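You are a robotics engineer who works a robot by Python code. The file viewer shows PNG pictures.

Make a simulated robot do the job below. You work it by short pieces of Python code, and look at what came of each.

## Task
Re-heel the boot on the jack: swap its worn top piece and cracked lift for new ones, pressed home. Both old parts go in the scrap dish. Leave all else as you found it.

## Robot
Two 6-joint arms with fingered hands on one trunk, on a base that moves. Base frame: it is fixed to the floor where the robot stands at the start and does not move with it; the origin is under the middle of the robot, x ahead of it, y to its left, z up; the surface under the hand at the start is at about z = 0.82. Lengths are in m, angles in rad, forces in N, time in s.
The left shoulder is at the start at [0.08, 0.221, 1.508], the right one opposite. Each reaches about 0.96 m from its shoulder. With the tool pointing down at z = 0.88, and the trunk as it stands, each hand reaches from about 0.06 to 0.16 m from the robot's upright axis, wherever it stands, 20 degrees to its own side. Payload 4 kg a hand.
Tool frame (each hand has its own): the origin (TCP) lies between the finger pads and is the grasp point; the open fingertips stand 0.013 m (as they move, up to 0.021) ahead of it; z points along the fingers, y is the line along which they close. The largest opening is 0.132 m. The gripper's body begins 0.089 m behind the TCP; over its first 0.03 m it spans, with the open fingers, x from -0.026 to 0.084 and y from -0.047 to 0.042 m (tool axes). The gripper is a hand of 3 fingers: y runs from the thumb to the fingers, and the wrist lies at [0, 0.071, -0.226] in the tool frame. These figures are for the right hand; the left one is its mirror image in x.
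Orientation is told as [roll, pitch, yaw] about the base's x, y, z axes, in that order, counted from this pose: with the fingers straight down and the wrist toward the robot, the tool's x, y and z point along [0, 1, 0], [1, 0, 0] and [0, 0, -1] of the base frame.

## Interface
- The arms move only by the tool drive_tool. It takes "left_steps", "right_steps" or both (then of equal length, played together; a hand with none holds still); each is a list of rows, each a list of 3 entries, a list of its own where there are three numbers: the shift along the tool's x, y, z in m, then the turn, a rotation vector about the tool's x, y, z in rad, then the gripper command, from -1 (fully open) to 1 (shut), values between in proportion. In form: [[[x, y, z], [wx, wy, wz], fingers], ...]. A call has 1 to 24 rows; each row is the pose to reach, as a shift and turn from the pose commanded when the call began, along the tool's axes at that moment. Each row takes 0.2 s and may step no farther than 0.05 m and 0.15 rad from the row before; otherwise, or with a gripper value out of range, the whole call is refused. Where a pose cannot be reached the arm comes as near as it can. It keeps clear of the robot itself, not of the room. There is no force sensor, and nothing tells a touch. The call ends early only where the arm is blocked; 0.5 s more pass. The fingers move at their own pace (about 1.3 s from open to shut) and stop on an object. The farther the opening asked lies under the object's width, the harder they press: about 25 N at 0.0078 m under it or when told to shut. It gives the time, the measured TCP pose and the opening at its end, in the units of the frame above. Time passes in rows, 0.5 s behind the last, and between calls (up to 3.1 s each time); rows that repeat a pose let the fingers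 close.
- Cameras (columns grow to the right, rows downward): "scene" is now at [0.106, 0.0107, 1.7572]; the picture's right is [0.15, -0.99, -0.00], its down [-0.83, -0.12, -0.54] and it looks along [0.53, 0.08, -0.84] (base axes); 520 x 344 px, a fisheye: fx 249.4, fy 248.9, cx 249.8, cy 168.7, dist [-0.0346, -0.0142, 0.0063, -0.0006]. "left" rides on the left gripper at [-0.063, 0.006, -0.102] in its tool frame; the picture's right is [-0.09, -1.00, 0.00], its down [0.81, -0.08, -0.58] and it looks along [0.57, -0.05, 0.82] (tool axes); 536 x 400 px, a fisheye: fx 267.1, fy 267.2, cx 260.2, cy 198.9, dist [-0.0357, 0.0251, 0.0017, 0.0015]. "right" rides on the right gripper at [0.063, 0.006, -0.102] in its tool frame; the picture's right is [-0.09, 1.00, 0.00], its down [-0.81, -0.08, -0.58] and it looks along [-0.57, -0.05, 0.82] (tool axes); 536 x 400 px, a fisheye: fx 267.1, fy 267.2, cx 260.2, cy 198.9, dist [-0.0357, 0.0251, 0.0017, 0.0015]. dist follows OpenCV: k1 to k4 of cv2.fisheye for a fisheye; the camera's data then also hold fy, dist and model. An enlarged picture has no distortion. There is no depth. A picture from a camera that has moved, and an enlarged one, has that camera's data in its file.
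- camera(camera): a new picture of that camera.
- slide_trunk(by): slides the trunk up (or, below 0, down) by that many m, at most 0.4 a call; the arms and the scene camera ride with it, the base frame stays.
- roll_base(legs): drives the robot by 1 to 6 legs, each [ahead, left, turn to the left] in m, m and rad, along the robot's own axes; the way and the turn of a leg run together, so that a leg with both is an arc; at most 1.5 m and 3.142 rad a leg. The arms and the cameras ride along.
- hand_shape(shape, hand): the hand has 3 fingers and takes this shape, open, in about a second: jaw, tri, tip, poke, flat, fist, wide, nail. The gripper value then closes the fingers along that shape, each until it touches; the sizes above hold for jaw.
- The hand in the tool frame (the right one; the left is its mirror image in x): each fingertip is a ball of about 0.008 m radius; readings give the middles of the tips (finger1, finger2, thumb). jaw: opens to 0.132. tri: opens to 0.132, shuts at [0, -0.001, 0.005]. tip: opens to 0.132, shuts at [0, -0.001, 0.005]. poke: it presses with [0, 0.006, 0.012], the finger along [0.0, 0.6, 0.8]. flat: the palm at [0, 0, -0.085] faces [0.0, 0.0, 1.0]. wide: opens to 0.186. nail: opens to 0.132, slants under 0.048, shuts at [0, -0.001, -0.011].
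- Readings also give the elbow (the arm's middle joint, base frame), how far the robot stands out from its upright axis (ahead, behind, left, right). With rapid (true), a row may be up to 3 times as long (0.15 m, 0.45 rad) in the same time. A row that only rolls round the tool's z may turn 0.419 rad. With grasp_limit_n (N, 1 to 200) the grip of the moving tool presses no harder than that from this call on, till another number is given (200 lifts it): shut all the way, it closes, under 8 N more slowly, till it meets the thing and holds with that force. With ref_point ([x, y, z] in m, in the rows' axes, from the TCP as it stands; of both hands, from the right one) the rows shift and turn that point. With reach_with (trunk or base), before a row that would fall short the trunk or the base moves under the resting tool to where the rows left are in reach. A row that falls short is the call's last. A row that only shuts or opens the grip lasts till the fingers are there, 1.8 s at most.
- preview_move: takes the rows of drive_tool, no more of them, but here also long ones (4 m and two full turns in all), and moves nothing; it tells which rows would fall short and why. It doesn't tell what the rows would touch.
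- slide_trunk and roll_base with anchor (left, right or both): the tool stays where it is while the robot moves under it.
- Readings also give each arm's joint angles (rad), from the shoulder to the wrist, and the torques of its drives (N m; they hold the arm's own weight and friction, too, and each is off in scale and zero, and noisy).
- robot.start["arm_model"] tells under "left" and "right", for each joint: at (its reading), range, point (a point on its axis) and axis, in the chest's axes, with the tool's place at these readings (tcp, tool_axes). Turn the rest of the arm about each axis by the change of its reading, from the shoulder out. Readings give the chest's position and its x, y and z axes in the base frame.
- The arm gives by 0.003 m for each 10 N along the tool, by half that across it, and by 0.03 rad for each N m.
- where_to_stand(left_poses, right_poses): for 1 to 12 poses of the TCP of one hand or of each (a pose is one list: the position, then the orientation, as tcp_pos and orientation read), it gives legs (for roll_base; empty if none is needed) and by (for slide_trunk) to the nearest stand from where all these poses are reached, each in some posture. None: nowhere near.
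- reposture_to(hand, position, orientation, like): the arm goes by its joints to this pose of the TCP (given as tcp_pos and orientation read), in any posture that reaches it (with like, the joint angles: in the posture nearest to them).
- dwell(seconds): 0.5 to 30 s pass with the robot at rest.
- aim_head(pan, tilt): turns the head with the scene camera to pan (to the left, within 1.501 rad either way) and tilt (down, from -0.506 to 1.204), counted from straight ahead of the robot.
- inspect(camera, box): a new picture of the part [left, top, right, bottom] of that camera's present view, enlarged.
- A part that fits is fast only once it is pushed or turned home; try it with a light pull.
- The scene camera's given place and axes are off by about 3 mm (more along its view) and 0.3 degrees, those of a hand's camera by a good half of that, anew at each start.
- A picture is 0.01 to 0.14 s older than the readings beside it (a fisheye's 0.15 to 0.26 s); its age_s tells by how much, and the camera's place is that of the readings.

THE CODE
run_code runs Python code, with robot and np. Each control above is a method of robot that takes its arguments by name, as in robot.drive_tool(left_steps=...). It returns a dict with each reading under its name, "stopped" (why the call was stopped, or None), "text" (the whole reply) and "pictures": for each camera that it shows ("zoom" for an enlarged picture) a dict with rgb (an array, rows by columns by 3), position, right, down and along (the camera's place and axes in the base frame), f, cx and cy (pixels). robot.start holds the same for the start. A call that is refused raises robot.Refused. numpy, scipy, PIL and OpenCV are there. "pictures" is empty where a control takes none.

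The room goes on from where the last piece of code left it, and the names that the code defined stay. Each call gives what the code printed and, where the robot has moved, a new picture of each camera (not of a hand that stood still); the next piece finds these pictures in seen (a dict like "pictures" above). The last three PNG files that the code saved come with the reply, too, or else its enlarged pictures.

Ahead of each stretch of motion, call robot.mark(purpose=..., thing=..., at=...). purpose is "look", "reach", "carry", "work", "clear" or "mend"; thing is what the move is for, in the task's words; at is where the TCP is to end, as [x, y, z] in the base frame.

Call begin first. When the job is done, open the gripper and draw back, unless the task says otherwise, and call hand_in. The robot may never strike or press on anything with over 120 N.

Request:
begin()

```text
The code runs in /workdir/runs/start0.
clock: 0.0
left_tcp_pos: [0.7283, 0.2216, 0.9857]
left_orientation: [-0.001, -0.5, 0.0]
left_finger_gap: 0.1317
left_shape: jaw
left_fingertips: [[-0.0119, 0.0745, 0.0047], [0.0115, 0.0739, 0.0047], [0.0003, -0.0755, 0.0038]]
left_joint angles: [0.0, 0.637, 0.0, 1.023, 0.0, -1.855, 0.0]
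left_joint torques: [-0.64, 20.31, 1.18, 7.24, -0.06, 0.23, 0.37]
left_elbow: [0.3297, 0.2207, 1.23]
right_tcp_pos: [0.6654, -0.1494, 0.9844]
right_orientation: [0.001, 0.001, -0.001]
right_finger_gap: 0.1318
right_shape: jaw
right_fingertips: [[0.0119, 0.0738, 0.0049], [-0.0116, 0.0727, 0.006], [-0.0008, -0.0743, 0.0039]]
right_joint angles: [-0.11, 0.988, 0.0, 0.339, 0.079, -2.019, 0.119]
right_joint torques: [-0.31, 31.5, -0.96, 7.39, -0.12, -0.25, 0.22]
right_elbow: [0.4128, -0.1858, 1.3325]
trunk travel left (down, up): [-0.76, 0.08]
robot x, y, heading: [0.0004, 0.0027, -0.001]
stands out: [0.807, 0.29, 0.293, 0.3]
chest position: [0.0058, -0.0005, 1.5081]
chest axes: [[1.0, 0.0, -0.0039], [0.0, 1.0, -0.0002], [0.0039, 0.0002, 1.0]]
head pan, tilt: [0.148, 0.997]
at 0 s; pictures: scene, right, left
```

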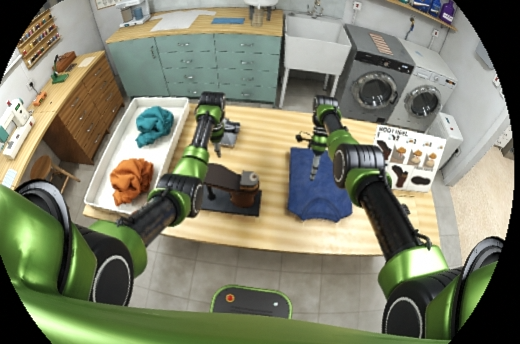

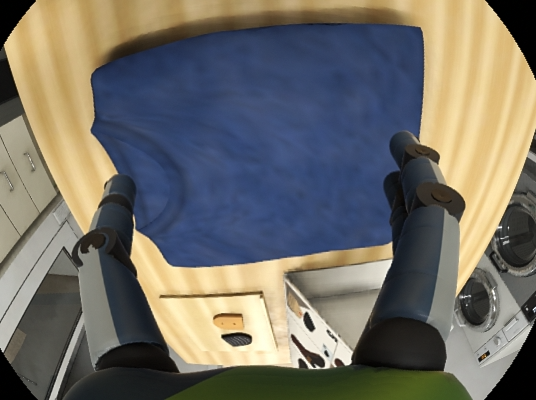

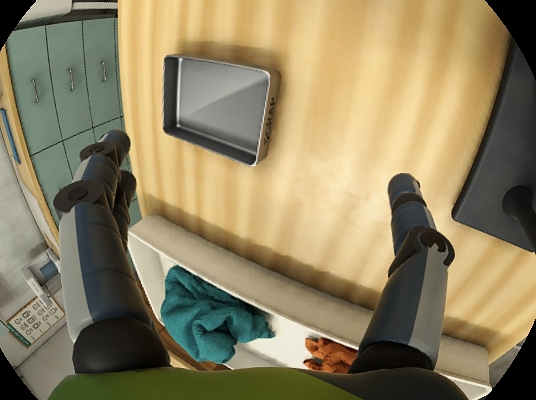

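```python
from PIL import Image
import cv2
print(robot.start.keys())
for k,v in robot.start['pictures'].items():
    print(k,{a:b for a,b in v.items() if a!='rgb'})
r=robot.inspect(camera='scene',box=[190,150,280,225])
Image.fromarray(r['pictures']['zoom']['rgb']).save('a.png')
print({a:b for a,b in r['pictures']['zoom'].items() if a!='rgb'}, r['pictures']['zoom']['rgb'].shape)
r=robot.inspect(camera='scene',box=[365,115,455,200])
Image.fromarray(r['pictures']['zoom']['rgb']).save('b.png')
r=robot.inspect(camera='right',box=[150,270,300,380])
Image.fromarray(r['pictures']['zoom']['rgb']).save('c.png')
print(robot.start['arm_model'])
```

```text
dict_keys(['stopped', 'text', 'clock', 'left_tcp_pos', 'left_orientation', 'left_finger_gap', 'left_shape', 'left_fingertips', 'left_joint angles', 'left_joint torques', 'left_elbow', 'right_tcp_pos', 'right_orientation', 'right_finger_gap', 'right_shape', 'right_fingertips', 'right_joint angles', 'right_joint torques', 'right_elbow', 'trunk travel left (down, up)', 'robot x, y, heading', 'stands out', 'chest position', 'chest axes', 'head pan, tilt', 'pictures', 'arm_model'])
scene {'position': array([0.106 , 0.0107, 1.7572]), 'right': array([ 1.478e-01, -9.890e-01, -4.000e-04]), 'down': array([-0.8327, -0.1242, -0.5397]), 'along': array([ 0.5337,  0.0801, -0.8419]), 'f': 249.4, 'cx': 249.8, 'cy': 168.7, 'fy': 248.9, 'dist': array([-0.0346, -0.0142,  0.0063, -0.0006]), 'model': 'fisheye', 'age_s': 0.164}
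right {'position': array([ 0.6734, -0.0852,  1.0867]), 'right': array([ 0.9956, -0.0939, -0.0011]), 'down': array([-0.0761, -0.8136,  0.5765]), 'along': array([-0.0551, -0.5739, -0.8171]), 'f': 267.1, 'cx': 260.2, 'cy': 198.9, 'fy': 267.2, 'dist': array([-0.0357,  0.0251,  0.0017,  0.0015]), 'model': 'fisheye', 'age_s': 0.236}
left {'position': array([0.6845, 0.1577, 1.0796]), 'right': array([-0.8741, -0.0941, -0.4765]), 'down': array([-0.3429,  0.8142,  0.4684]), 'along': array([ 0.3439,  0.5728, -0.7441]), 'f': 267.1, 'cx': 260.2, 'cy': 198.9, 'fy': 267.2, 'dist': array([-0.0357,  0.0251,  0.0017,  0.0015]), 'model': 'fisheye', 'age_s': 0.165}
{'position': array([0.106 , 0.0107, 1.7572]), 'right': array([ 1.478e-01, -9.890e-01, -4.000e-04]), 'down': array([-0.8327, -0.1242, -0.5397]), 'along': array([ 0.5337,  0.0801, -0.8419]), 'f': 1389.7, 'cx': 347.0, 'cy': 149.6, 'age_s': 0.164} (520, 520, 3)
{'left': {'at': [0.0, 0.63757, 0.0, 1.02241, 0.0, -1.85511, 0.00017], 'range': [[-1.8675, 1.8675], [-1.15192, 2.16421], [0.0, 0.0], [0.03491, 2.56563], [-2.86234, 2.86234], [-2.00713, 2.00713], [-3.00197, 3.00197]], 'point': [[0.0737, 0.2205, 0.1041], [0.0741, 0.2205, 0.0005], [0.1414, 0.2205, -0.0897], [0.3289, 0.2206, -0.2773], [0.4414, 0.2206, -0.3049], [0.6729, 0.2206, -0.2833], [0.6596, 0.2206, -0.352]], 'axis': [[-0.0039, -0.0002, 1.0], [0.0, -1.0, -0.0002], [0.0, 0.0, 0.0], [0.0, -1.0, -0.0002], [-0.9957, 0.0, -0.0929], [0.0, -1.0, -0.0002], [0.1902, -0.0002, 0.9817]], 'slides': [False, False, False, False, False, False, False], 'tcp': [0.7206, 0.2207, -0.5149], 'tool_axes': [[-0.0002, 1.0, 0.0003], [0.8743, 0.0001, 0.4853], [0.4853, 0.0003, -0.8743]]}, 'right': {'at': [-0.10996, 0.98838, 0.0, 0.33824, 0.07819, -2.01847, 0.11833], 'range': [[-1.8675, 1.8675], [-1.15192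, 2.16421], [0.0, 0.0], [0.03491, 2.56563], [-2.86234, 2.86234], [-2.00713, 2.00713], [-3.00197, 3.00197]], 'point': [[0.0737, -0.2212, 0.104], [0.0741, -0.2212, 0.0004], [0.1677, -0.2108, -0.0611], [0.4068, -0.1845, -0.1729], [0.5035, -0.1738, -0.2358], [0.728, -0.149, -0.2911], [0.6833, -0.149, -0.345]], 'axis': [[0.0039, 0.0002, -1.0], [0.1098, -0.994, 0.0002], [0.0, 0.0, 0.0], [0.1098, -0.994, 0.0002], [0.9654, 0.1066, -0.2379], [0.091, -0.993, -0.0756], [-0.6382, 0.0001, -0.7699]], 'slides': [False, False, False, False, False, False, False], 'tcp': [0.6587, -0.149, -0.5171], 'tool_axes': [[-0.0001, 1.0, 0.0003], [1.0, 0.0001, 0.006], [0.006, 0.0003, -1.0]]}}
at 0 s; pictures: a.png, b.png, c.png
```

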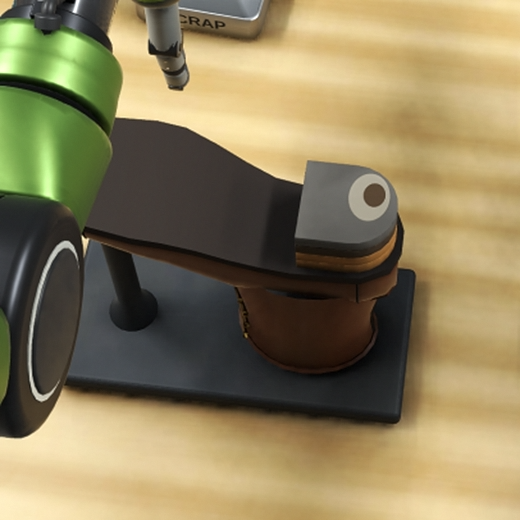

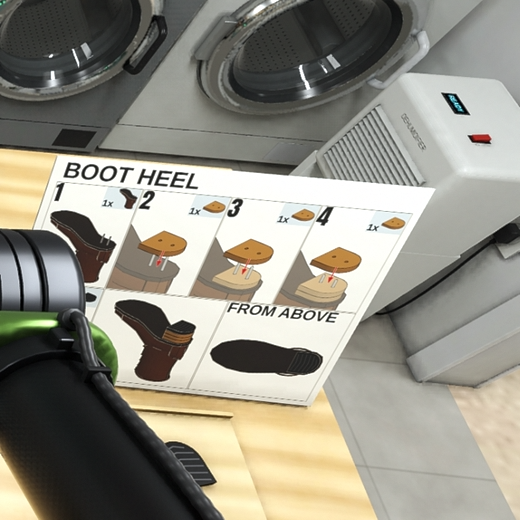

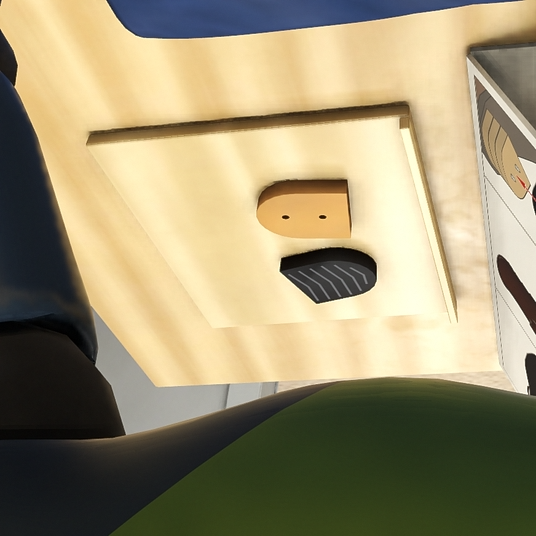

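```python
def zoom(cam,box,name=None):
    r=robot.inspect(camera=cam,box=box)
    p=r['pictures']['zoom']
    if name: Image.fromarray(p['rgb']).save(name)
    return p
z1=zoom('scene',[232,166,268,202],'a.png')
z2=zoom('scene',[370,138,412,180],'b.png')
z3=zoom('scene',[400,140,442,182],'c.png')
```

```text
at 0 s; pictures: a.png, b.png, c.png
```

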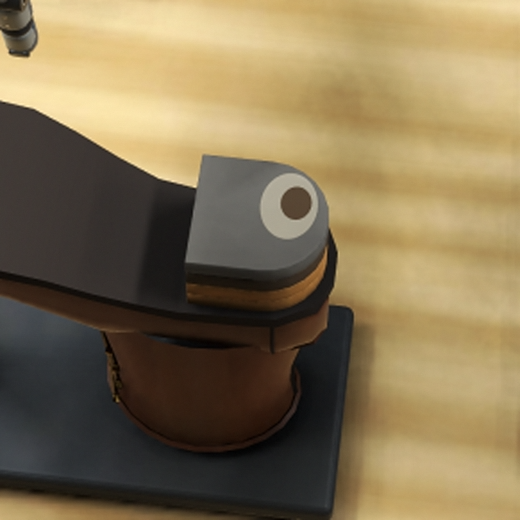

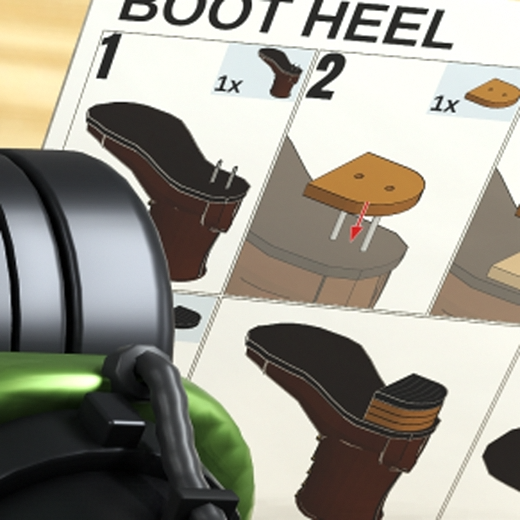

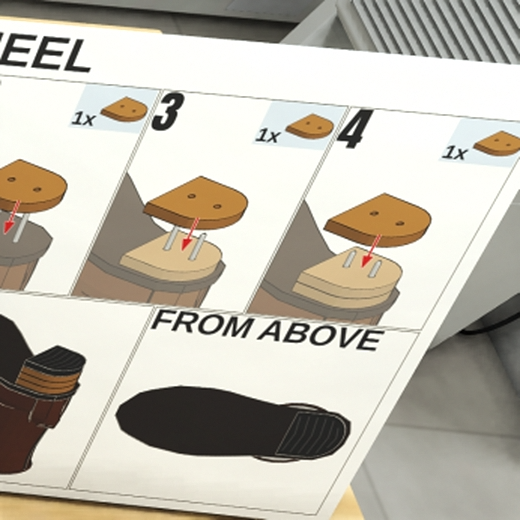

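```python
from scipy.spatial.transform import Rotation as Rot
np.set_printoptions(precision=4,suppress=True,linewidth=160)
def ray(p,u,v):
    x=(u-p['cx'])/p['f']; y=(v-p['cy'])/p.get('fy',p['f'])
    if p.get('model')=='fisheye':
        td=np.hypot(x,y); k=p['dist']; t=td
        for _ in range(20):
            t=td/(1+k[0]*t**2+k[1]*t**4+k[2]*t**6+k[3]*t**8)
        s=np.sin(t)/max(td,1e-9); d=np.array([x*s,y*s,np.cos(t)])
    else: d=np.array([x,y,1.])
    D=d[0]*np.array(p['right'])+d[1]*np.array(p['down'])+d[2]*np.array(p['along'])
    return np.array(p['position']),D/np.linalg.norm(D)
def onz(p,u,v,z):
    o,d=ray(p,u,v); return o+d*(z-o[2])/d[2]
def proj(p,P):
    q=np.array(P)-p['position']; c=np.array([q@p['right'],q@p['down'],q@p['along']])
    if p.get('model')=='fisheye':
        r=np.hypot(c[0],c[1]); t=np.arctan2(r,c[2]); k=p['dist']
        td=t*(1+k[0]*t**2+k[1]*t**4+k[2]*t**6+k[3]*t**8)
        return np.array([p['cx']+p['f']*td*c[0]/r,p['cy']+p['fy']*td*c[1]/r])
    return np.array([p['cx']+p['f']*c[0]/c[2],p['cy']+p.get('fy',p['f'])*c[1]/c[2]])
def tri(*obs):
    A=np.zeros((3,3));b=np.zeros(3);R=[]
    for p,u,v in obs:
        o,d=ray(p,u,v); M=np.eye(3)-np.outer(d,d); A+=M; b+=M@o; R.append((o,M))
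    X=np.linalg.solve(A,b); return X,[round(float(np.linalg.norm(M@(X-o))),4) for o,M in R]
def big(p,name,s=2,crop=None):
    im=Image.fromarray(p['rgb'])
    if crop: im=im.crop(crop)
    im.resize((int(im.width*s),int(im.height*s)),Image.BICUBIC).save(name)
S0=robot.start['pictures']
zr=zoom('right',[205,300,265,360]); big(zr,'a.png',2)
zs=zoom('scene',[380,170,430,220]); big(zs,'b.png',2)
big(z1,'c.png',2)
print(zr['f'],zs['f'],z1['f'])
```

```text
1724.3 1486.3 1939.8
at 0 s; pictures: a.png, b.png, c.png
```

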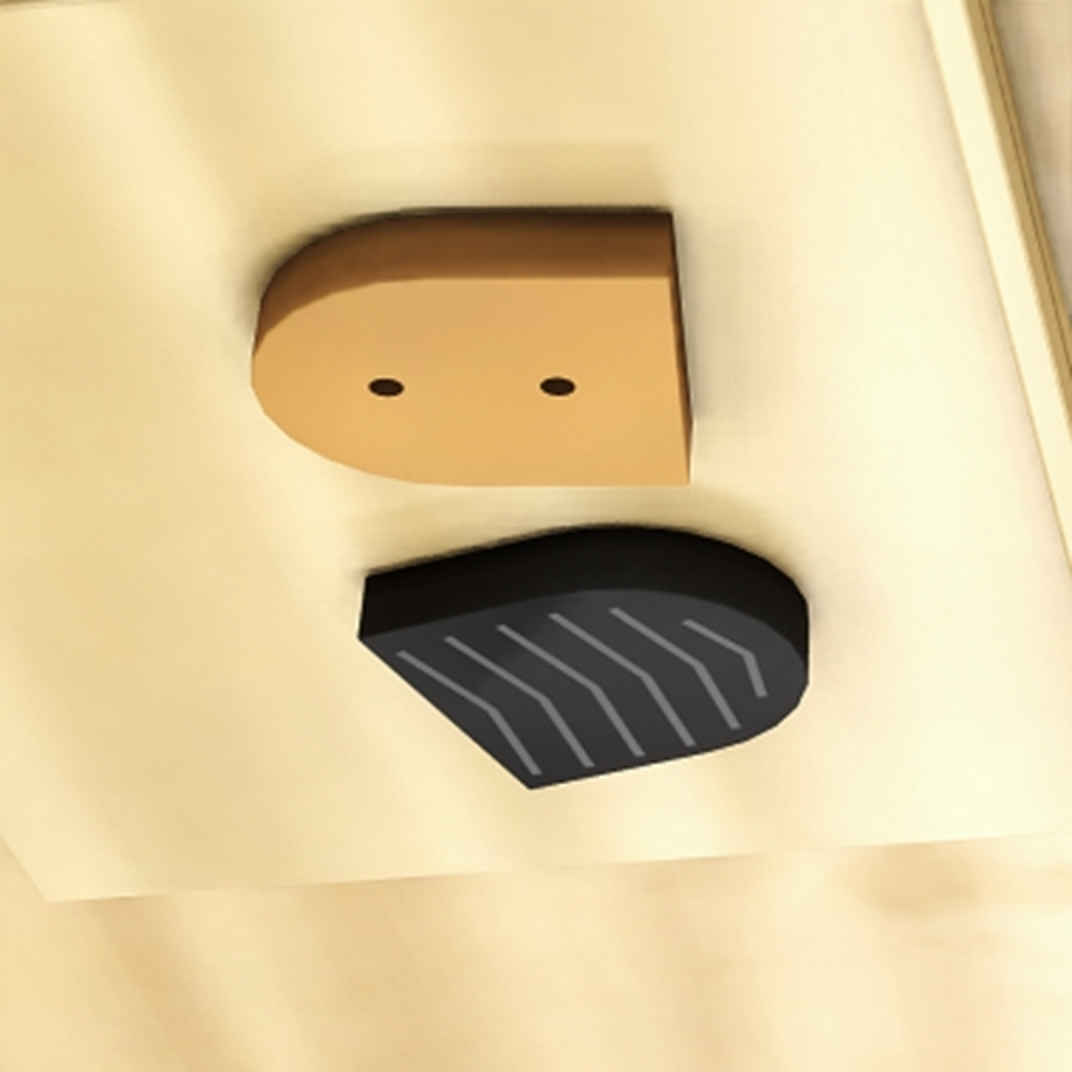

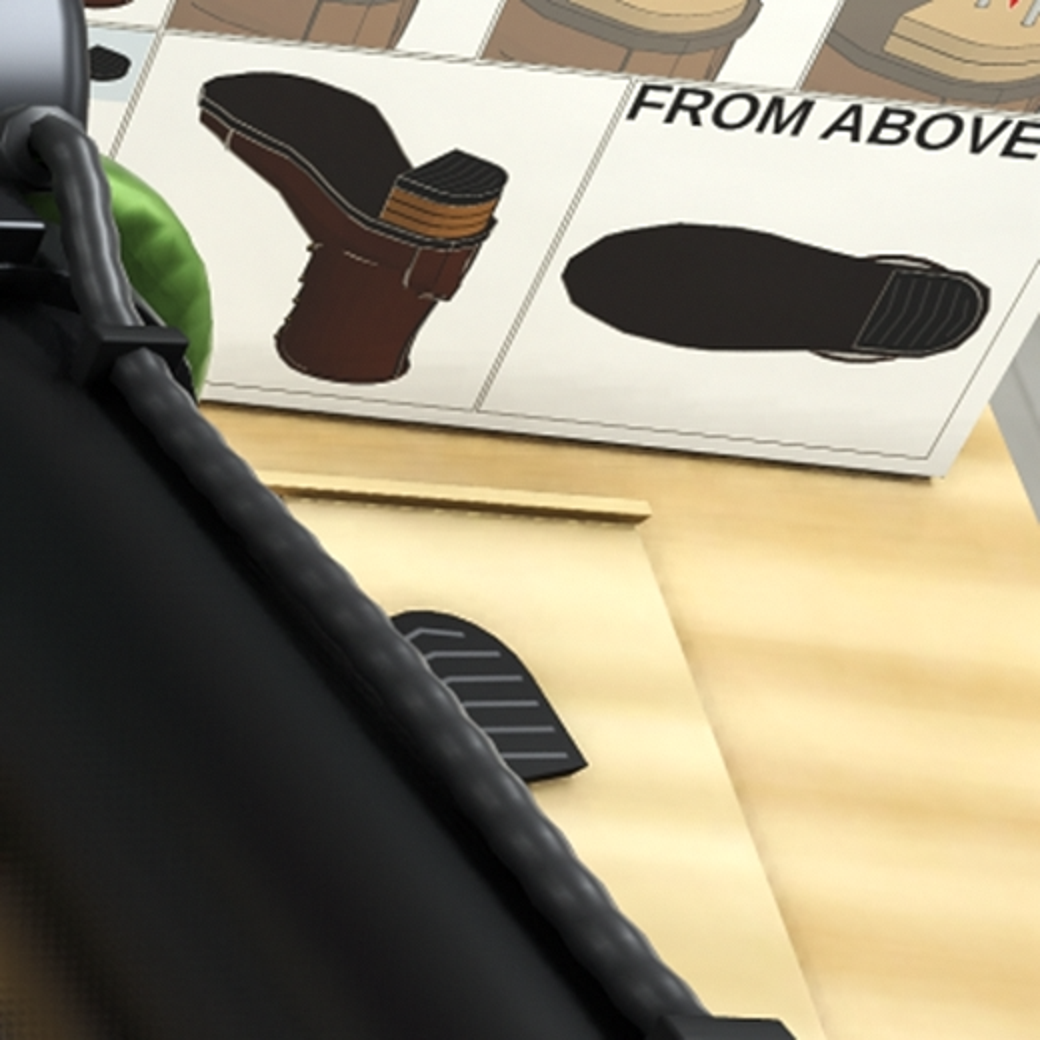

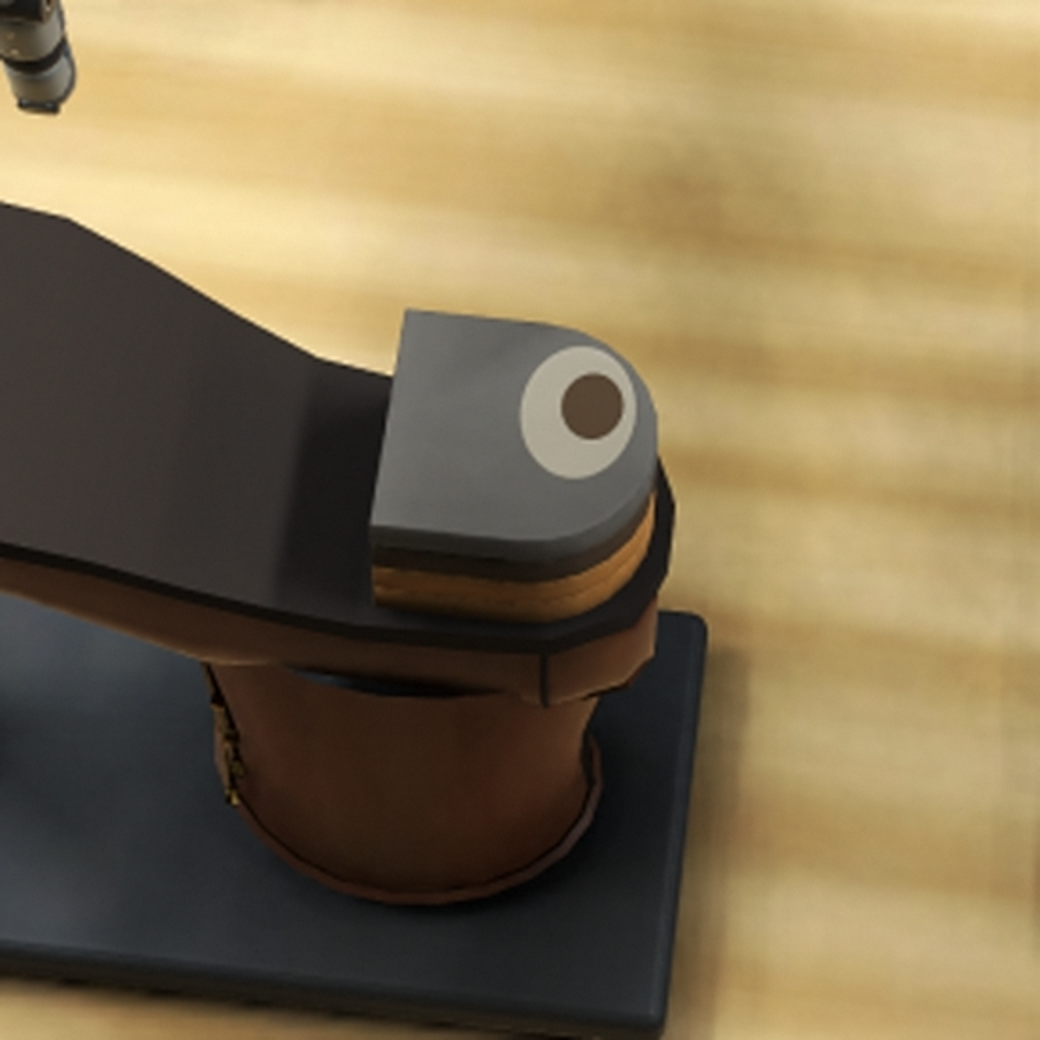

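```python
X,e=tri((zr,531/2,789/2),(zs,587/2,767/2)); print('top piece corner',X,e)
for z in (0.83,0.835,X[2]):
    a=onz(zr,668/2,276/2,z);b=onz(zr,689/2,484/2,z);c=onz(zr,252/2,380/2,z)
    h1=onz(zr,386/2,387/2,z);h2=onz(zr,557/2,386/2,z)
    print(z,'lift',a,b,c,'w',np.linalg.norm(a-b),'L',np.linalg.norm((a+b)/2-c),h1,h2,np.linalg.norm(h1-h2))
    a2=onz(zr,359/2,637/2,z);b2=onz(zr,531/2,789/2,z); print('  top',a2,b2,np.linalg.norm(a2-b2))
    # thickness
    o,d=ray(zr,671/2,212/2); t=(a[1]-o[1])/d[1]; print('  bottom',o+t*d)
for z in (1.0,1.02,1.04,1.06,1.08):
    a=onz(z1,407/2,310/2,z);b=onz(z1,371/2,525/2,z);c=onz(z1,657/2,440/2,z)
    print(z,a,b,c,np.linalg.norm(a-b),np.linalg.norm((a+b)/2-c))
zl=zoom('left',[150,30,300,180]); big(zl,'a.png',1.5)
zl2=zoom('left',[400,20,536,280]); big(zl2,'b.png',1.5)
zs2=zoom('scene',[205,110,255,160]); big(zs2,'c.png',1.5)
```

```text
top piece corner [ 0.5542 -0.6796  0.8349] [0.0003, 0.0003]
0.83 lift [ 0.5954 -0.5398  0.83  ] [ 0.5908 -0.5962  0.83  ] [ 0.5327 -0.5615  0.83  ] w 0.05662702751544306 L 0.06072464951154094 [ 0.5513 -0.5651  0.83  ] [ 0.5757 -0.5671  0.83  ] 0.02441305803213386
  top [ 0.5336 -0.638   0.83  ] [ 0.5519 -0.6917  0.83  ] 0.05675484494123572
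  bottom [ 0.5952 -0.5398  0.8207]
0.835 lift [ 0.5969 -0.5309  0.835 ] [ 0.5924 -0.5862  0.835 ] [ 0.5354 -0.5522  0.835 ] w 0.05552404684704722 L 0.059541855403407985 [ 0.5537 -0.5558  0.835 ] [ 0.5776 -0.5577  0.835 ] 0.02393754073505297
  top [ 0.5363 -0.6273  0.835 ] [ 0.5543 -0.6799  0.835 ] 0.055649374646314746
  bottom [ 0.5968 -0.5309  0.8259]
0.8349211892630966 lift [ 0.5969 -0.531   0.8349] [ 0.5924 -0.5864  0.8349] [ 0.5354 -0.5523  0.8349] w 0.05554143219090064 L 0.059560498778461264 [ 0.5537 -0.5559  0.8349] [ 0.5776 -0.5578  0.8349] 0.023945035908771704
  top [ 0.5363 -0.6274  0.8349] [ 0.5543 -0.6801  0.8349] 0.05566679923202819
  bottom [ 0.5967 -0.531   0.8258]
1.0 [0.574  0.1065 1.    ] [0.517  0.1052 1.    ] [0.5481 0.045  1.    ] 0.057065278204332756 0.06090452449761439
1.02 [0.5617 0.1039 1.02  ] [0.5061 0.1027 1.02  ] [0.5365 0.0441 1.02  ] 0.05555800725334669 0.059295847146911405
1.04 [0.5493 0.1014 1.04  ] [0.4953 0.1002 1.04  ] [0.5248 0.0432 1.04  ] 0.05405073630236063 0.05768716979620844
1.06 [0.537  0.0989 1.06  ] [0.4844 0.0977 1.06  ] [0.5131 0.0423 1.06  ] 0.052543465351374566 0.056078492445505466
1.08 [0.5246 0.0964 1.08  ] [0.4736 0.0952 1.08  ] [0.5014 0.0414 1.08  ] 0.051036194400388445 0.054469815094802504
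at 0 s; pictures: a.png, b.png, c.png
```

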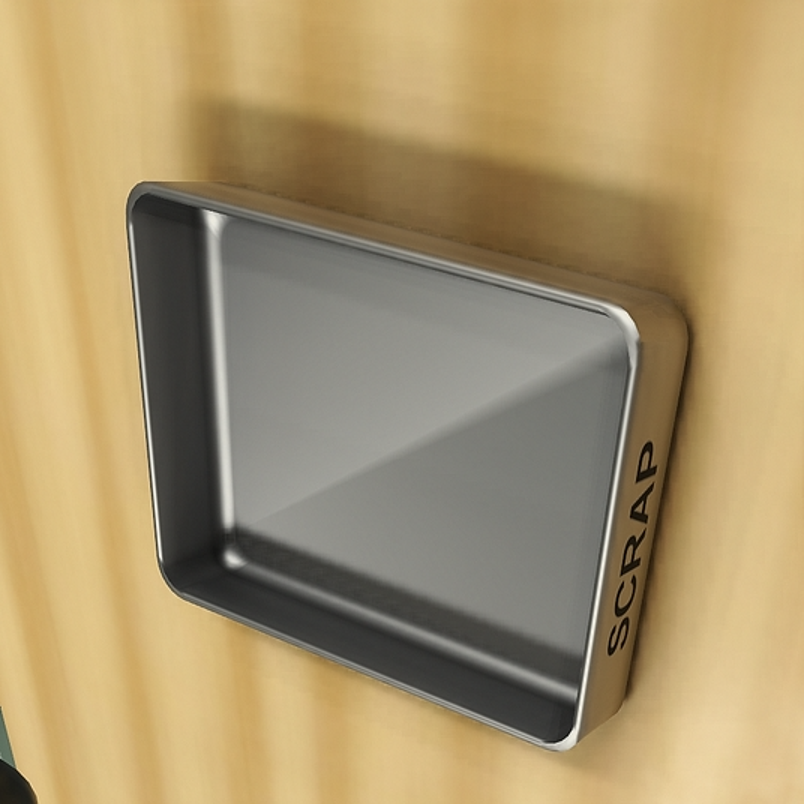

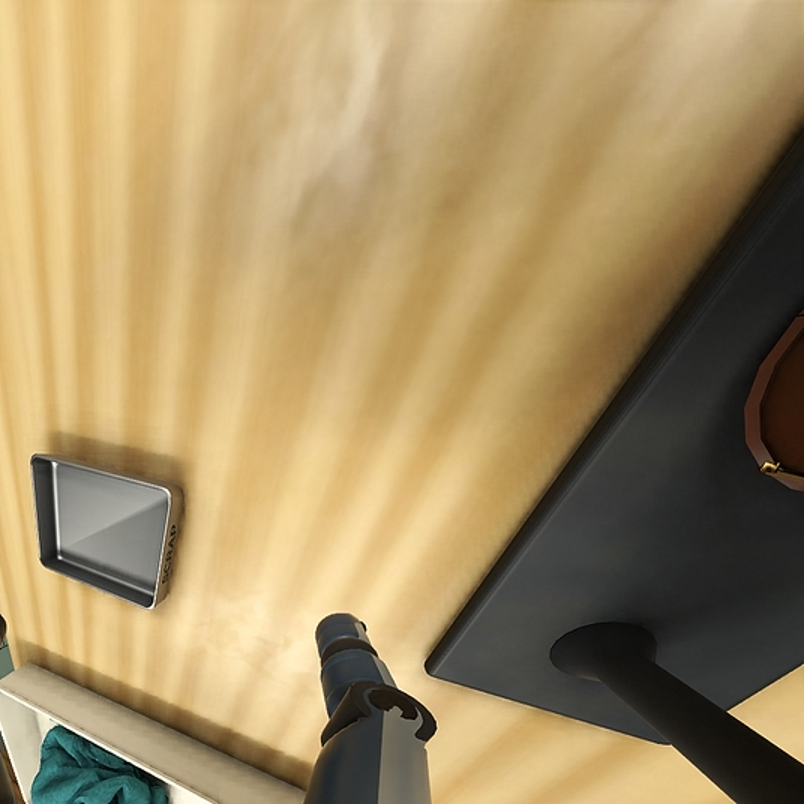

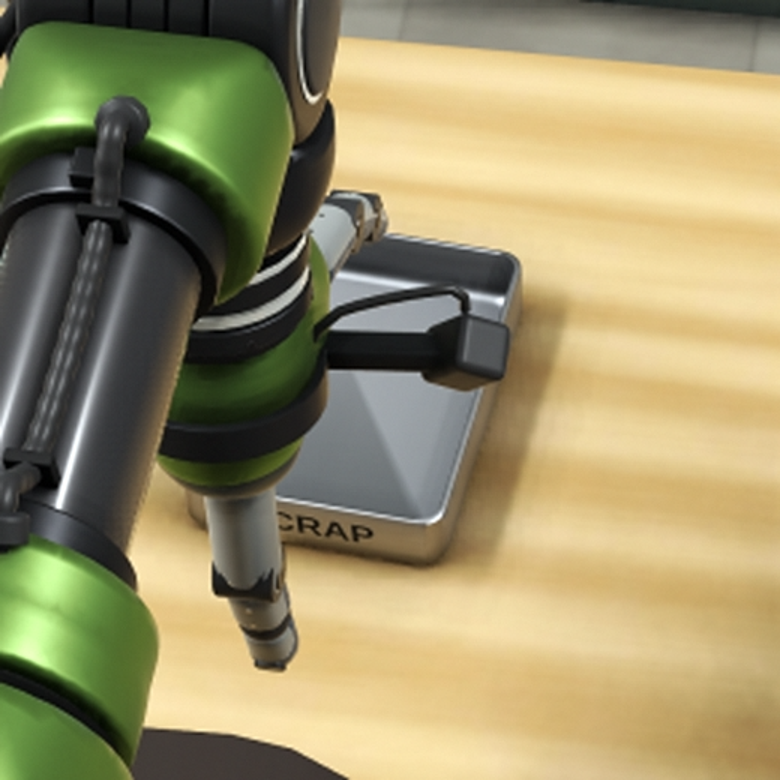

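```python
X,e=tri((zl,630/1.5,320/1.5),(zs2,438/1.5,520/1.5)); print('dish corner',X,e)
X2,e=tri((zl,135/1.5,187/1.5),(zs2,517/1.5,257/1.5)); print('dish corner',X2,e)
zz=(X[2]+X2[2])/2
for u,v in [(135,187),(630,320),(568,745),(166,588)]: print(onz(zl,u/1.5,v/1.5,zz))
AM=robot.start['arm_model']
R0=np.array([[0,1,0],[1,0,0],[0,0,-1.]]).T
def Rof(o): return Rot.from_euler('xyz',o).as_matrix()@R0
def oof(R): return Rot.from_matrix(R@R0.T).as_euler('xyz')
ST=dict(robot.start)
def fk(h,q,st=None,dz=0):
    st=st or ST; m=AM[h]; R=np.eye(3); t=np.zeros(3); pts=[]
    for i in range(7):
        a=np.array(m['axis'][i]); p=np.array(m['point'][i]); pts.append(R@p+t)
        if np.linalg.norm(a)<.5: continue
        Ri=Rot.from_rotvec(a/np.linalg.norm(a)*(q[i]-m['at'][i])).as_matrix()
        t=t+R@(p-Ri@p); R=R@Ri
    C=np.array(st['chest axes']).T; c=np.array(st['chest position'])+[0,0,dz]
    return C@(R@np.array(m['tcp'])+t)+c, C@R@np.array(m['tool_axes']).T,[C@p+c for p in pts]
from scipy.optimize import least_squares
def ik(h,P,R,q0,dz=0):
    idx=[0,1,3,4,5,6]; rg=np.array(AM[h]['range'])[idx]
    def f(x):
        q=np.zeros(7);q[idx]=x; p,Rr,_=fk(h,q,dz=dz)
        return np.r_[p-P,0.2*Rot.from_matrix(Rr@R.T).as_rotvec()]
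    x0=np.clip(np.array(q0)[idx],rg[:,0]+1e-3,rg[:,1]-1e-3)
    s=least_squares(f,x0,bounds=(rg[:,0],rg[:,1])); q=np.zeros(7);q[idx]=s.x
    return q,np.linalg.norm(s.fun)
for h in('left','right'): print(fk(h,ST[h+'_joint angles'])[0],ST[h+'_tcp_pos'])
for h,name,P in [('left','heel',[.535,.073,1.02]),('left','heelup',[.535,.073,1.08]),('left','dish',[.86,.22,.85]),('right','heel',[.535,.073,1.02]),('right','heelup',[.535,.073,1.08]),('right','lift',[.565,-.557,.84]),('right','top',[.573,-.644,.84])]:
    for sgn in (1,-1):
        q=ST[h+'_joint angles']
        for yaw in range(0,225,15):
            q,e=ik(h,np.array(P),Rof([0,0,np.radians(sgn*yaw)]),q)
            if yaw%45==0 and not(sgn<0 and yaw==0): print(h,name,sgn*yaw,q.round(2),round(e,4))
```

```text
dish corner [0.7967 0.1915 0.8507] [0.0013, 0.0013]
dish corner [0.9556 0.1863 0.8327] [0.0001, 0.0001]
[0.9456 0.1852 0.8417]
[0.801  0.1942 0.8417]
[0.8065 0.2999 0.8417]
[0.9537 0.2938 0.8417]
[0.7243 0.2201 0.9902] [0.7283, 0.2216, 0.9857]
[ 0.6624 -0.1495  0.9885] [0.6654, -0.1494, 0.9844]
left heel 0 [-0.29  0.21  0.    1.61  0.26 -2.01  0.46] 0.1108
left heel 45 [-0.2   0.31  0.    1.57  0.69 -2.01  1.33] 0.0411
left heel 90 [-0.17  0.25  0.    1.7   0.7  -1.76  1.94] 0.0
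left heel 135 [-0.24  0.14  0.    1.85  0.35 -1.38  2.63] 0.0
left heel 180 [-0.2   0.08  0.    1.89  0.15 -1.23  3.  ] 0.0798
left heel -45 [-0.35  0.23  0.    1.59 -0.38 -2.01 -0.68] 0.1014
left heel -90 [-0.44  0.32  0.    1.57 -0.73 -2.01 -1.46] 0.0221
left heel -135 [-0.45  0.22  0.    1.74 -0.66 -1.67 -2.07] 0.0
left heel -180 [-0.37  0.12  0.    1.87 -0.24 -1.33 -2.8 ] 0.0
left heelup 0 [-0.29  0.15  0.    1.82  0.3  -2.01  0.51] 0.1393
left heelup 45 [-0.2   0.29  0.    1.74  0.75 -2.01  1.45] 0.0666
left heelup 90 [-0.17  0.31  0.    1.81  0.73 -1.88  2.05] 0.0
left heelup 135 [-0.24  0.2   0.    1.96  0.34 -1.54  2.69] 0.0
left heelup 180 [-0.24  0.15  0.    2.    0.07 -1.43  3.  ] 0.0833
left heelup -45 [-0.35  0.17  0.    1.81 -0.43 -2.01 -0.75] 0.1295
left heelup -90 [-0.44  0.31  0.    1.74 -0.78 -2.01 -1.58] 0.0473
left heelup -135 [-0.45  0.28  0.    1.85 -0.67 -1.8  -2.17] 0.0
left heelup -180 [-0.37  0.19  0.    1.98 -0.23 -1.5  -2.84] 0.0
left dish 0 [-0.    0.94  0.    0.21  0.   -1.32 -0.  ] 0.162
left dish 45 [ 0.04  0.93  0.    0.21  0.45 -1.21  0.55] 0.1525
left dish 90 [ 0.06  0.9   0.    0.21  0.8  -0.92  1.05] 0.1289
left dish 135 [ 0.05  0.88  0.    0.21  0.97 -0.52  1.57] 0.1036
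left dish 180 [ 0.01  0.87  0.    0.21  0.13 -0.17  3.  ] 0.0925
left dish -45 [-0.05  0.93  0.    0.21 -0.45 -1.21 -0.55] 0.1525
left dish -90 [-0.06  0.9   0.    0.21 -0.8  -0.92 -1.05] 0.1288
left dish -135 [-0.05  0.88  0.    0.21 -0.97 -0.52 -1.57] 0.1036
left dish -180 [-0.01  0.87  0.    0.21 -0.13 -0.17 -3.  ] 0.0925
right heel 0 [-0.51  1.15  0.    0.03  0.34 -1.95  0.51] 0.0393
right heel 45 [-0.6   1.15  0.    0.03 -0.13 -2.   -0.19] 0.0341
right heel 90 [-0.68  1.14  0.    0.03 -0.54 -1.83 -0.86] 0.0508
right heel 135 [-0.72  1.13  0.    0.03 -0.73 -1.51 -1.47] 0.0829
right heel 180 [-0.67  1.13  0.    0.03 -0.55 -1.11 -2.25] 0.1156
right heel -45 [-0.45  1.13  0.    0.03  0.66 -1.7   1.14] 0.0644
right heel -90 [-0.44  1.13  0.    0.03  0.71 -1.33  1.79] 0.0992
right heel -135 [-0.53  1.14  0.    0.03  0.24 -0.98  2.78] 0.1242
right heel -180 [-0.42  1.11  0.    0.03  0.34 -0.89  3.  ] 0.1689
right heelup 0 [-0.52  1.22  0.    0.03  0.35 -2.01  0.58] 0.0566
right heelup 45 [-0.59  1.21  0.    0.03 -0.14 -2.01 -0.23] 0.0602
right heelup 90 [-0.68  1.22  0.    0.03 -0.55 -1.95 -0.92] 0.065
right heelup 135 [-0.71  1.21  0.    0.03 -0.72 -1.62 -1.56] 0.0974
right heelup 180 [-0.67  1.22  0.    0.03 -0.5  -1.24 -2.33] 0.1299
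right heelup -45 [-0.45  1.22  0.    0.03  0.67 -1.81  1.22] 0.0788
right heelup -90 [-0.44  1.22  0.    0.03  0.68 -1.44  1.88] 0.1137
right heelup -135 [-0.54  1.23  0.    0.03  0.21 -1.12  2.82] 0.1382
right heelup -180 [-0.42  1.21  0.    0.03  0.3  -1.06  3.  ] 0.1842
right lift 0 [ 0.55  0.85  0.    0.21 -0.34 -1.52 -0.45] 0.044
right lift 45 [ 0.5   0.83  0.    0.21 -0.69 -1.27 -0.99] 0.021
right lift 90 [ 0.5   0.88  0.    0.03 -0.92 -0.81 -1.45] 0.0078
right lift 135 [ 0.58  0.87  0.    0.03 -0.44 -0.34 -2.56] 0.0288
right lift 180 [ 0.5   0.81  0.    0.03 -0.52 -0.15 -3.  ] 0.0897
right lift -45 [ 0.62  0.86  0.    0.21  0.1  -1.58  0.14] 0.0494
right lift -90 [ 0.69  0.84  0.    0.21  0.52 -1.43  0.7 ] 0.0352
right lift -135 [ 0.72  0.81  0.    0.21  0.79 -1.1   1.23] 0.007
right lift -180 [ 0.69  0.88  0.    0.03  0.88 -0.58  1.79] 0.0201
right top 0 [ 0.65  0.87  0.    0.21 -0.4  -1.41 -0.51] 0.0763
right top 45 [ 0.61  0.85  0.    0.21 -0.74 -1.13 -1.04] 0.0521
right top 90 [ 0.63  0.82  0.    0.21 -0.87 -0.71 -1.6 ] 0.0227
right top 135 [ 0.7   0.81  0.    0.21 -0.18 -0.31 -2.91] 0.0064
right top 180 [ 0.62  0.82  0.    0.03 -0.63 -0.   -3.  ] 0.0943
right top -45 [ 0.71  0.88  0.    0.21  0.05 -1.5   0.06] 0.0843
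right top -90 [ 0.78  0.87  0.    0.21  0.48 -1.36  0.62] 0.0726
right top -135 [ 0.81  0.84  0.    0.21  0.79 -1.06  1.14] 0.0463
right top -180 [ 0.78  0.82  0.    0.21  0.85 -0.62  1.75] 0.0179
at 0 s; pictures: none, as the robot has not moved
```

```python
def bestik(h,P,R,dz=0):
    best=None
    for q4 in (1.3,):
      for q5,q7 in ((0,0),(.6,1.8),(-.6,-1.8),(.3,2.8),(-.3,-2.8)):
        q,e=ik(h,np.array(P),R,[0,.4,0,q4,q5,-1.3,q7],dz)
        if best is None or e<best[1]-1e-4: best=(q,e)
        if e<1e-4: return best
    return best
for h,name,P,dzs in [('left','heel',[.535,.073,1.05],(0.05,0,-.1)),('right','heel',[.535,.073,1.05],(0.05,0,-.1)),('right','lift',[.565,-.557,.83],(-.1,-.15,-.25)),('right','top',[.573,-.644,.83],(-.1,-.15,-.25)),('left','dish',[.86,.24,.85],(-.1,-.2,-.3))]:
  for dz in dzs:
    out=[]
    for yaw in (-160,-135,-90,-45,0,45,90,135,180):
        q,e=bestik(h,P,Rof([0,0,np.radians(yaw)]),dz)
        out.append(f"{yaw}:"+("ok(%.2f,%.2f,%.2f)"%(q[3],q[5],q[6]) if e<1e-3 else "x%.3f"%e))
    print(h,name,dz,' '.join(out))
```

```text
left heel 0.05 -160:ok(1.78,-1.40,-2.42) -135:ok(1.70,-1.62,-2.04) -90:x0.013 -45:x0.091 0:x0.100 45:x0.032 90:ok(1.66,-1.71,1.91) 135:ok(1.81,-1.33,2.61) 180:ok(1.83,-1.28,-2.79)
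left heel 0 -160:ok(1.88,-1.53,-2.49) -135:ok(1.80,-1.73,-2.12) -90:x0.035 -45:x0.116 0:x0.125 45:x0.054 90:ok(1.76,-1.82,2.00) 135:ok(1.91,-1.46,2.66) 180:ok(1.93,-1.42,-2.82)
left heel -0.1 -160:ok(2.03,-1.77,-2.61) -135:ok(1.94,-1.94,-2.30) -90:x0.074 -45:x0.159 0:x0.170 45:x0.093 90:x0.001 135:ok(2.05,-1.72,2.76) 180:ok(2.07,-1.69,-2.89)
right heel 0.05 -160:ok(1.61,-1.21,-2.88) -135:ok(1.61,-1.20,2.89) -90:ok(1.48,-1.50,2.09) -45:ok(1.24,-1.92,1.43) 0:x0.036 45:x0.029 90:x0.022 135:ok(1.38,-1.70,-1.78) 180:ok(1.57,-1.31,-2.50)
right heel 0 -160:ok(1.71,-1.34,-2.90) -135:ok(1.71,-1.34,2.92) -90:ok(1.58,-1.61,2.17) -45:x0.004 0:x0.047 45:x0.045 90:x0.048 135:ok(1.48,-1.80,-1.87) 180:ok(1.67,-1.43,-2.55)
right heel -0.1 -160:ok(1.85,-1.60,-2.95) -135:ok(1.85,-1.59,2.96) -90:ok(1.73,-1.81,2.32) -45:x0.045 0:x0.139 45:x0.165 90:x0.091 135:ok(1.63,-1.98,-2.05) 180:ok(1.81,-1.67,-2.65)
right lift -0.1 -160:ok(1.07,-1.25,1.97) -135:ok(0.89,-1.47,1.57) -90:x0.002 -45:x0.018 0:x0.012 45:ok(0.68,-1.62,-1.23) 90:ok(1.07,-1.25,-1.96) 135:ok(1.24,-0.94,-2.89) 180:ok(1.17,-1.08,2.35)
right lift -0.15 -160:ok(1.23,-1.37,2.06) -135:ok(1.07,-1.59,1.67) -90:ok(0.68,-1.92,0.95) -45:x0.003 0:ok(0.44,-1.96,-0.58) 45:ok(0.91,-1.77,-1.35) 90:ok(1.23,-1.37,-2.05) 135:ok(1.38,-1.08,-2.91) 180:ok(1.32,-1.21,2.42)
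right lift -0.25 -160:ok(1.45,-1.59,2.21) -135:ok(1.31,-1.80,1.85) -90:x0.036 -45:x0.022 0:x0.025 45:ok(1.17,-1.98,-1.54) 90:ok(1.44,-1.59,-2.20) 135:ok(1.58,-1.35,-2.95) 180:ok(1.53,-1.45,2.53)
right top -0.1 -160:ok(0.54,-1.13,1.74) -135:x0.011 -90:x0.040 -45:x0.053 0:x0.044 45:x0.018 90:ok(0.69,-1.05,-1.96) 135:x0.002 180:ok(0.76,-0.99,2.14)
right top -0.15 -160:ok(0.82,-1.29,1.88) -135:ok(0.47,-1.45,1.42) -90:x0.026 -45:x0.039 0:x0.030 45:x0.002 90:ok(0.91,-1.20,-2.08) 135:x0.005 180:ok(0.97,-1.13,2.25)
right top -0.25 -160:ok(1.11,-1.52,2.05) -135:ok(0.90,-1.72,1.66) -90:x0.003 -45:x0.017 0:x0.008 45:ok(0.81,-1.79,-1.51) 90:ok(1.18,-1.44,-2.24) 135:x0.009 180:ok(1.22,-1.37,2.39)
left dish -0.1 -160:x0.052 -135:x0.062 -90:x0.090 -45:x0.118 0:x0.129 45:x0.119 90:x0.093 135:x0.063 180:x0.049
left dish -0.2 -160:x0.021 -135:x0.032 -90:x0.064 -45:x0.093 0:x0.105 45:x0.095 90:x0.066 135:x0.034 180:x0.021
left dish -0.3 -160:x0.003 -135:x0.015 -90:x0.047 -45:x0.078 0:x0.091 45:x0.079 90:x0.050 135:x0.016 180:x0.010
at 0 s; pictures: none, as the robot has not moved
```

```python
import time
def aik(h,P,R,base=(0,0,0),dz=0):
    # analytic IK (spherical wrist), elbow-up, wrist flexed negative
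    m=AM['left']; S=np.array([0.0741,0.2205,0.0005]); E=np.array(m['point'][3]); W=np.array(m['point'][5])
    Rt=np.array(m['tool_axes']).T; wt=Rt.T@(W-np.array(m['tcp'])); a7=Rt.T@np.array(m['axis'][6]); a6=Rt.T@np.array(m['axis'][5])
    Rb=Rot.from_euler('z',base[2]).as_matrix()
    P=Rb.T@(np.array(P)-[base[0],base[1],0])-np.array([0.0058,0,1.5081+dz])+[-0.003,0,0.004]; R=Rb.T@R
    if h=='right':
        M=np.diag([1,-1,1.]); P=M@P; R=M@R@np.diag([-1,1,1.])
    w=P+R@wt-S; q1=np.arctan2(w[1],w[0]); r=np.hypot(w[0],w[1]); d=np.hypot(r,w[2])
    l1=np.linalg.norm(E-S); l2=np.linalg.norm(W-E)
    if d>l1+l2: return None,l1+l2-d
    el=np.arctan2(w[2],r); a=np.arccos((l1*l1+d*d-l2*l2)/(2*l1*d)); b=np.arccos((l2*l2+d*d-l1*l1)/(2*l2*d))
    u0=np.arctan2((E-S)[2],(E-S)[0]); f0=np.arctan2((W-E)[2],(W-E)[0])
    q2=m['at'][1]+(el-a-u0); df=(el+b-f0); q4=m['at'][3]+df-(el-a-u0)
    Rf=Rot.from_euler('z',q1).as_matrix()@Rot.from_rotvec([0,-df,0]).as_matrix()
    a5=Rf@np.array(m['axis'][4]); y=Rf@np.array([0,-1.,0]); z7=R@a7
    q6=-np.arccos(np.clip(a5@z7,-1,1)); n=np.cross(z7,a5); n/=np.linalg.norm(n)
    q5=np.arctan2(np.cross(y,n)@a5,y@n); q7=np.arctan2(np.cross(n,R@a6)@z7,n@(R@a6))
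    return np.array([q1,q2,0,q4,q5,q6,q7]),l1+l2-d
print(aik('left',ST['left_tcp_pos'],Rof(ST['left_orientation'])),aik('right',ST['right_tcp_pos'],Rof(ST['right_orientation'])))
def margin(h,P,yaw,base,dz,pitch=0):
    R=Rot.from_euler('y',pitch).as_matrix()@Rof([0,0,np.radians(yaw)])
    q,s=aik(h,P,R,base,dz)
    if q is None: return s*10
    return min(2.007-abs(q[5]),3.0-abs(q[6]),2.56-q[3],s*10)
res=[]
for yh in (91,181):
  res=[]
  for bx in np.arange(0,.15,.02):
    for by in np.arange(-.2,.21,.05):
      for dz in np.arange(-.2,.07,.02):
        b=(bx,by,0)
        mm=min(margin('left',[.535,.073,1.07],yh,b,dz),margin('left',[.535,.073,1.01],yh,b,dz),max(margin('left',[.87,.243,.845],y,b,dz) for y in (150,-150,165,-165)))
        res.append((round(mm,3),round(bx,2),round(by,2),round(dz,2)))
  res.sort(reverse=True); print('left',yh,res[:8]); print('   by=0',[r for r in res if abs(r[2])<.01][:5])
res=[]
for bx in np.arange(-.1,.13,.02):
    for by in np.arange(-.4,.01,.04):
      for dz in np.arange(-.14,.07,.02):
        b=(bx,by,0)
        mm=min([margin('right',[.535,.083,z],1,b,dz) for z in (1.01,1.07)]+[margin('right',[.575,-.557,z],-95,b,dz) for z in (.835,.88)]+[margin('right',[.565,-.647,z],108,b,dz) for z in (.835,.88)])
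        res.append((round(mm,3),round(bx,2),round(by,2),round(dz,2)))
res.sort(reverse=True); print('right',res[:12])
p=S0['scene']
print('table edge',onz(p,260,246,.82),onz(p,400,255,.82),onz(p,150,232,.82),'base front',onz(p,252,287,.3))
```

```text
(array([ 0.0022,  0.6395,  0.    ,  1.0097,  0.0004, -1.8512, -0.0029]), np.float64(0.056567553601299614)) (array([-0.108 ,  1.0013,  0.    ,  0.3023,  0.078 , -2.0024,  0.1154]), np.float64(0.000745393154666596))
left 91 [(np.float64(0.193), np.float64(0.14), np.float64(0.2), np.float64(-0.08)), (np.float64(0.179), np.float64(0.14), np.float64(0.15), np.float64(-0.06)), (np.float64(0.147), np.float64(0.12), np.float64(0.2), np.float64(-0.1)), (np.float64(0.145), np.float64(0.14), np.float64(0.2), np.float64(-0.1)), (np.float64(0.143), np.float64(0.14), np.float64(0.1), np.float64(-0.04)), (np.float64(0.133), np.float64(0.12), np.float64(0.15), np.float64(-0.08)), (np.float64(0.129), np.float64(0.14), np.float64(0.15), np.float64(-0.08)), (np.float64(0.116), np.float64(0.14), np.float64(0.2), np.float64(-0.06))]
   by=0 [(np.float64(0.072), np.float64(0.14), np.float64(-0.0), np.float64(-0.02)), (np.float64(0.023), np.float64(0.14), np.float64(-0.0), np.float64(-0.04)), (np.float64(0.023), np.float64(0.12), np.float64(-0.0), np.float64(-0.04)), (np.float64(-0.02), np.float64(0.1), np.float64(-0.0), np.float64(-0.06)), (np.float64(-0.024), np.float64(0.14), np.float64(-0.0), np.float64(-0.0))]
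left 181 [(np.float64(0.208), np.float64(0.14), np.float64(0.05), np.float64(-0.04)), (np.float64(0.205), np.float64(0.14), np.float64(0.05), np.float64(-0.06)), (np.float64(0.19), np.float64(0.14), np.float64(0.1), np.float64(-0.06)), (np.float64(0.184), np.float64(0.14), np.float64(0.15), np.float64(-0.06)), (np.float64(0.165), np.float64(0.12), np.float64(0.05), np.float64(-0.08)), (np.float64(0.157), np.float64(0.12), np.float64(0.1), np.float64(-0.08)), (np.float64(0.154), np.float64(0.14), np.float64(-0.0), np.float64(-0.04)), (np.float64(0.15), np.float64(0.12), np.float64(-0.0), np.float64(-0.06))]
   by=0 [(np.float64(0.154), np.float64(0.14), np.float64(-0.0), np.float64(-0.04)), (np.float64(0.15), np.float64(0.12), np.float64(-0.0), np.float64(-0.06)), (np.float64(0.145), np.float64(0.12), np.float64(-0.0), np.float64(-0.08)), (np.float64(0.132), np.float64(0.1), np.float64(-0.0), np.float64(-0.1)), (np.float64(0.124), np.float64(0.14), np.float64(-0.0), np.float64(-0.06))]
right [(np.float64(-0.019), np.float64(0.12), np.float64(-0.2), np.float64(0.04)), (np.float64(-0.024), np.float64(0.12), np.float64(-0.24), np.float64(-0.02)), (np.float64(-0.024), np.float64(0.08), np.float64(-0.16), np.float64(0.06)), (np.float64(-0.037), np.float64(0.12), np.float64(-0.2), np.float64(0.06)), (np.float64(-0.038), np.float64(0.1), np.float64(-0.2), np.float64(0.02)), (np.float64(-0.04), np.float64(0.06), np.float64(-0.16), np.float64(0.04)), (np.float64(-0.045), np.float64(0.12), np.float64(-0.28), np.float64(-0.12)), (np.float64(-0.046), np.float64(0.08), np.float64(-0.2), np.float64(0.0)), (np.float64(-0.056), np.float64(0.1), np.float64(-0.24), np.float64(-0.04)), (np.float64(-0.059), np.float64(0.1), np.float64(-0.16), np.float64(0.06)), (np.float64(-0.06), np.float64(0.08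), np.float64(-0.24), np.float64(-0.08)), (np.float64(-0.063), np.float64(0.1), np.float64(-0.2), np.float64(0.04))]
table edge [0.3565 0.0089 0.82  ] [ 0.3566 -0.6081  0.82  ] [0.3304 0.4626 0.82  ] base front [0.2387 0.0185 0.3   ]
at 0 s; pictures: none, as the robot has not moved
```

```python
import itertools
BX=np.arange(-.06,.13,.02); BY=np.arange(-.36,.13,.04); DZ=np.arange(-.2,.07,.02)
def tab(P,yaw,zs):
    T=np.zeros((len(BX),len(BY),len(DZ)))
    for i,bx in enumerate(BX):
      for j,by in enumerate(BY):
        for k,dz in enumerate(DZ):
            T[i,j,k]=min(margin('right',[P[0],P[1],z],yaw,(bx,by,0),dz) for z in zs)
    return T
t0=time.time()
TH={y:tab([.535,.08],y,(1.01,1.06)) for y in (1,181,-89)}
TL={y:tab([.57,-.557],y,(.835,.86)) for y in (85,-95,175)}
TT={y:tab([.57,-.647],y,(.835,.86)) for y in (108,-72,19)}
print(time.time()-t0)
for (l,lh),(t,th) in itertools.product([(85,181),(-95,1),(175,-89)],[(108,1),(-72,181),(19,-89)]):
    A=np.minimum.reduce([TL[l],TH[lh],TT[t],TH[th]]); i=np.unravel_index(A.argmax(),A.shape)
    B=np.minimum.reduce([x.max(2) for x in (TL[l],TH[lh],TT[t],TH[th])]); j=np.unravel_index(B.argmax(),B.shape)
    print((l,lh),(t,th),'one height %.2f at'%A.max(),round(BX[i[0]],2),round(BY[i[1]],2),round(DZ[i[2]],2),'| free trunk %.2f at'%B.max(),round(BX[j[0]],2),round(BY[j[1]],2),[round(DZ[x[j].argmax()],2) for x in (TL[l],TH[lh],TT[t],TH[th])])
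```

```text
9.556721687316895
(85, 181) (108, 1) one height -0.00 at 0.12 -0.2 0.04 | free trunk -0.00 at 0.12 -0.2 [np.float64(0.06), np.float64(0.06), np.float64(0.04), np.float64(0.04)]
(85, 181) (-72, 181) one height 0.20 at 0.1 -0.24 0.06 | free trunk 0.25 at 0.08 -0.32 [np.float64(0.06), np.float64(-0.2), np.float64(0.06), np.float64(-0.2)]
(85, 181) (19, -89) one height 0.23 at 0.12 -0.12 0.02 | free trunk 0.23 at 0.12 -0.12 [np.float64(0.06), np.float64(0.06), np.float64(0.02), np.float64(0.06)]
(-95, 1) (108, 1) one height -0.00 at 0.12 -0.2 0.04 | free trunk -0.00 at 0.12 -0.2 [np.float64(0.06), np.float64(0.04), np.float64(0.04), np.float64(0.04)]
(-95, 1) (-72, 181) one height -0.00 at 0.12 -0.2 0.04 | free trunk -0.00 at 0.12 -0.2 [np.float64(0.06), np.float64(0.04), np.float64(0.06), np.float64(0.06)]
(-95, 1) (19, -89) one height -0.00 at 0.12 -0.2 0.04 | free trunk -0.00 at 0.12 -0.2 [np.float64(0.06), np.float64(0.04), np.float64(0.06), np.float64(0.06)]
(175, -89) (108, 1) one height -0.00 at 0.12 -0.2 0.04 | free trunk -0.00 at 0.12 -0.2 [np.float64(0.06), np.float64(0.06), np.float64(0.04), np.float64(0.04)]
(175, -89) (-72, 181) one height 0.18 at 0.12 -0.2 0.06 | free trunk 0.18 at 0.12 -0.2 [np.float64(0.06), np.float64(0.06), np.float64(0.06), np.float64(0.06)]
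(175, -89) (19, -89) one height 0.23 at 0.12 -0.12 0.02 | free trunk 0.23 at 0.12 -0.12 [np.float64(0.06), np.float64(0.06), np.float64(0.02), np.float64(0.06)]
at 0 s; pictures: none, as the robot has not moved
```

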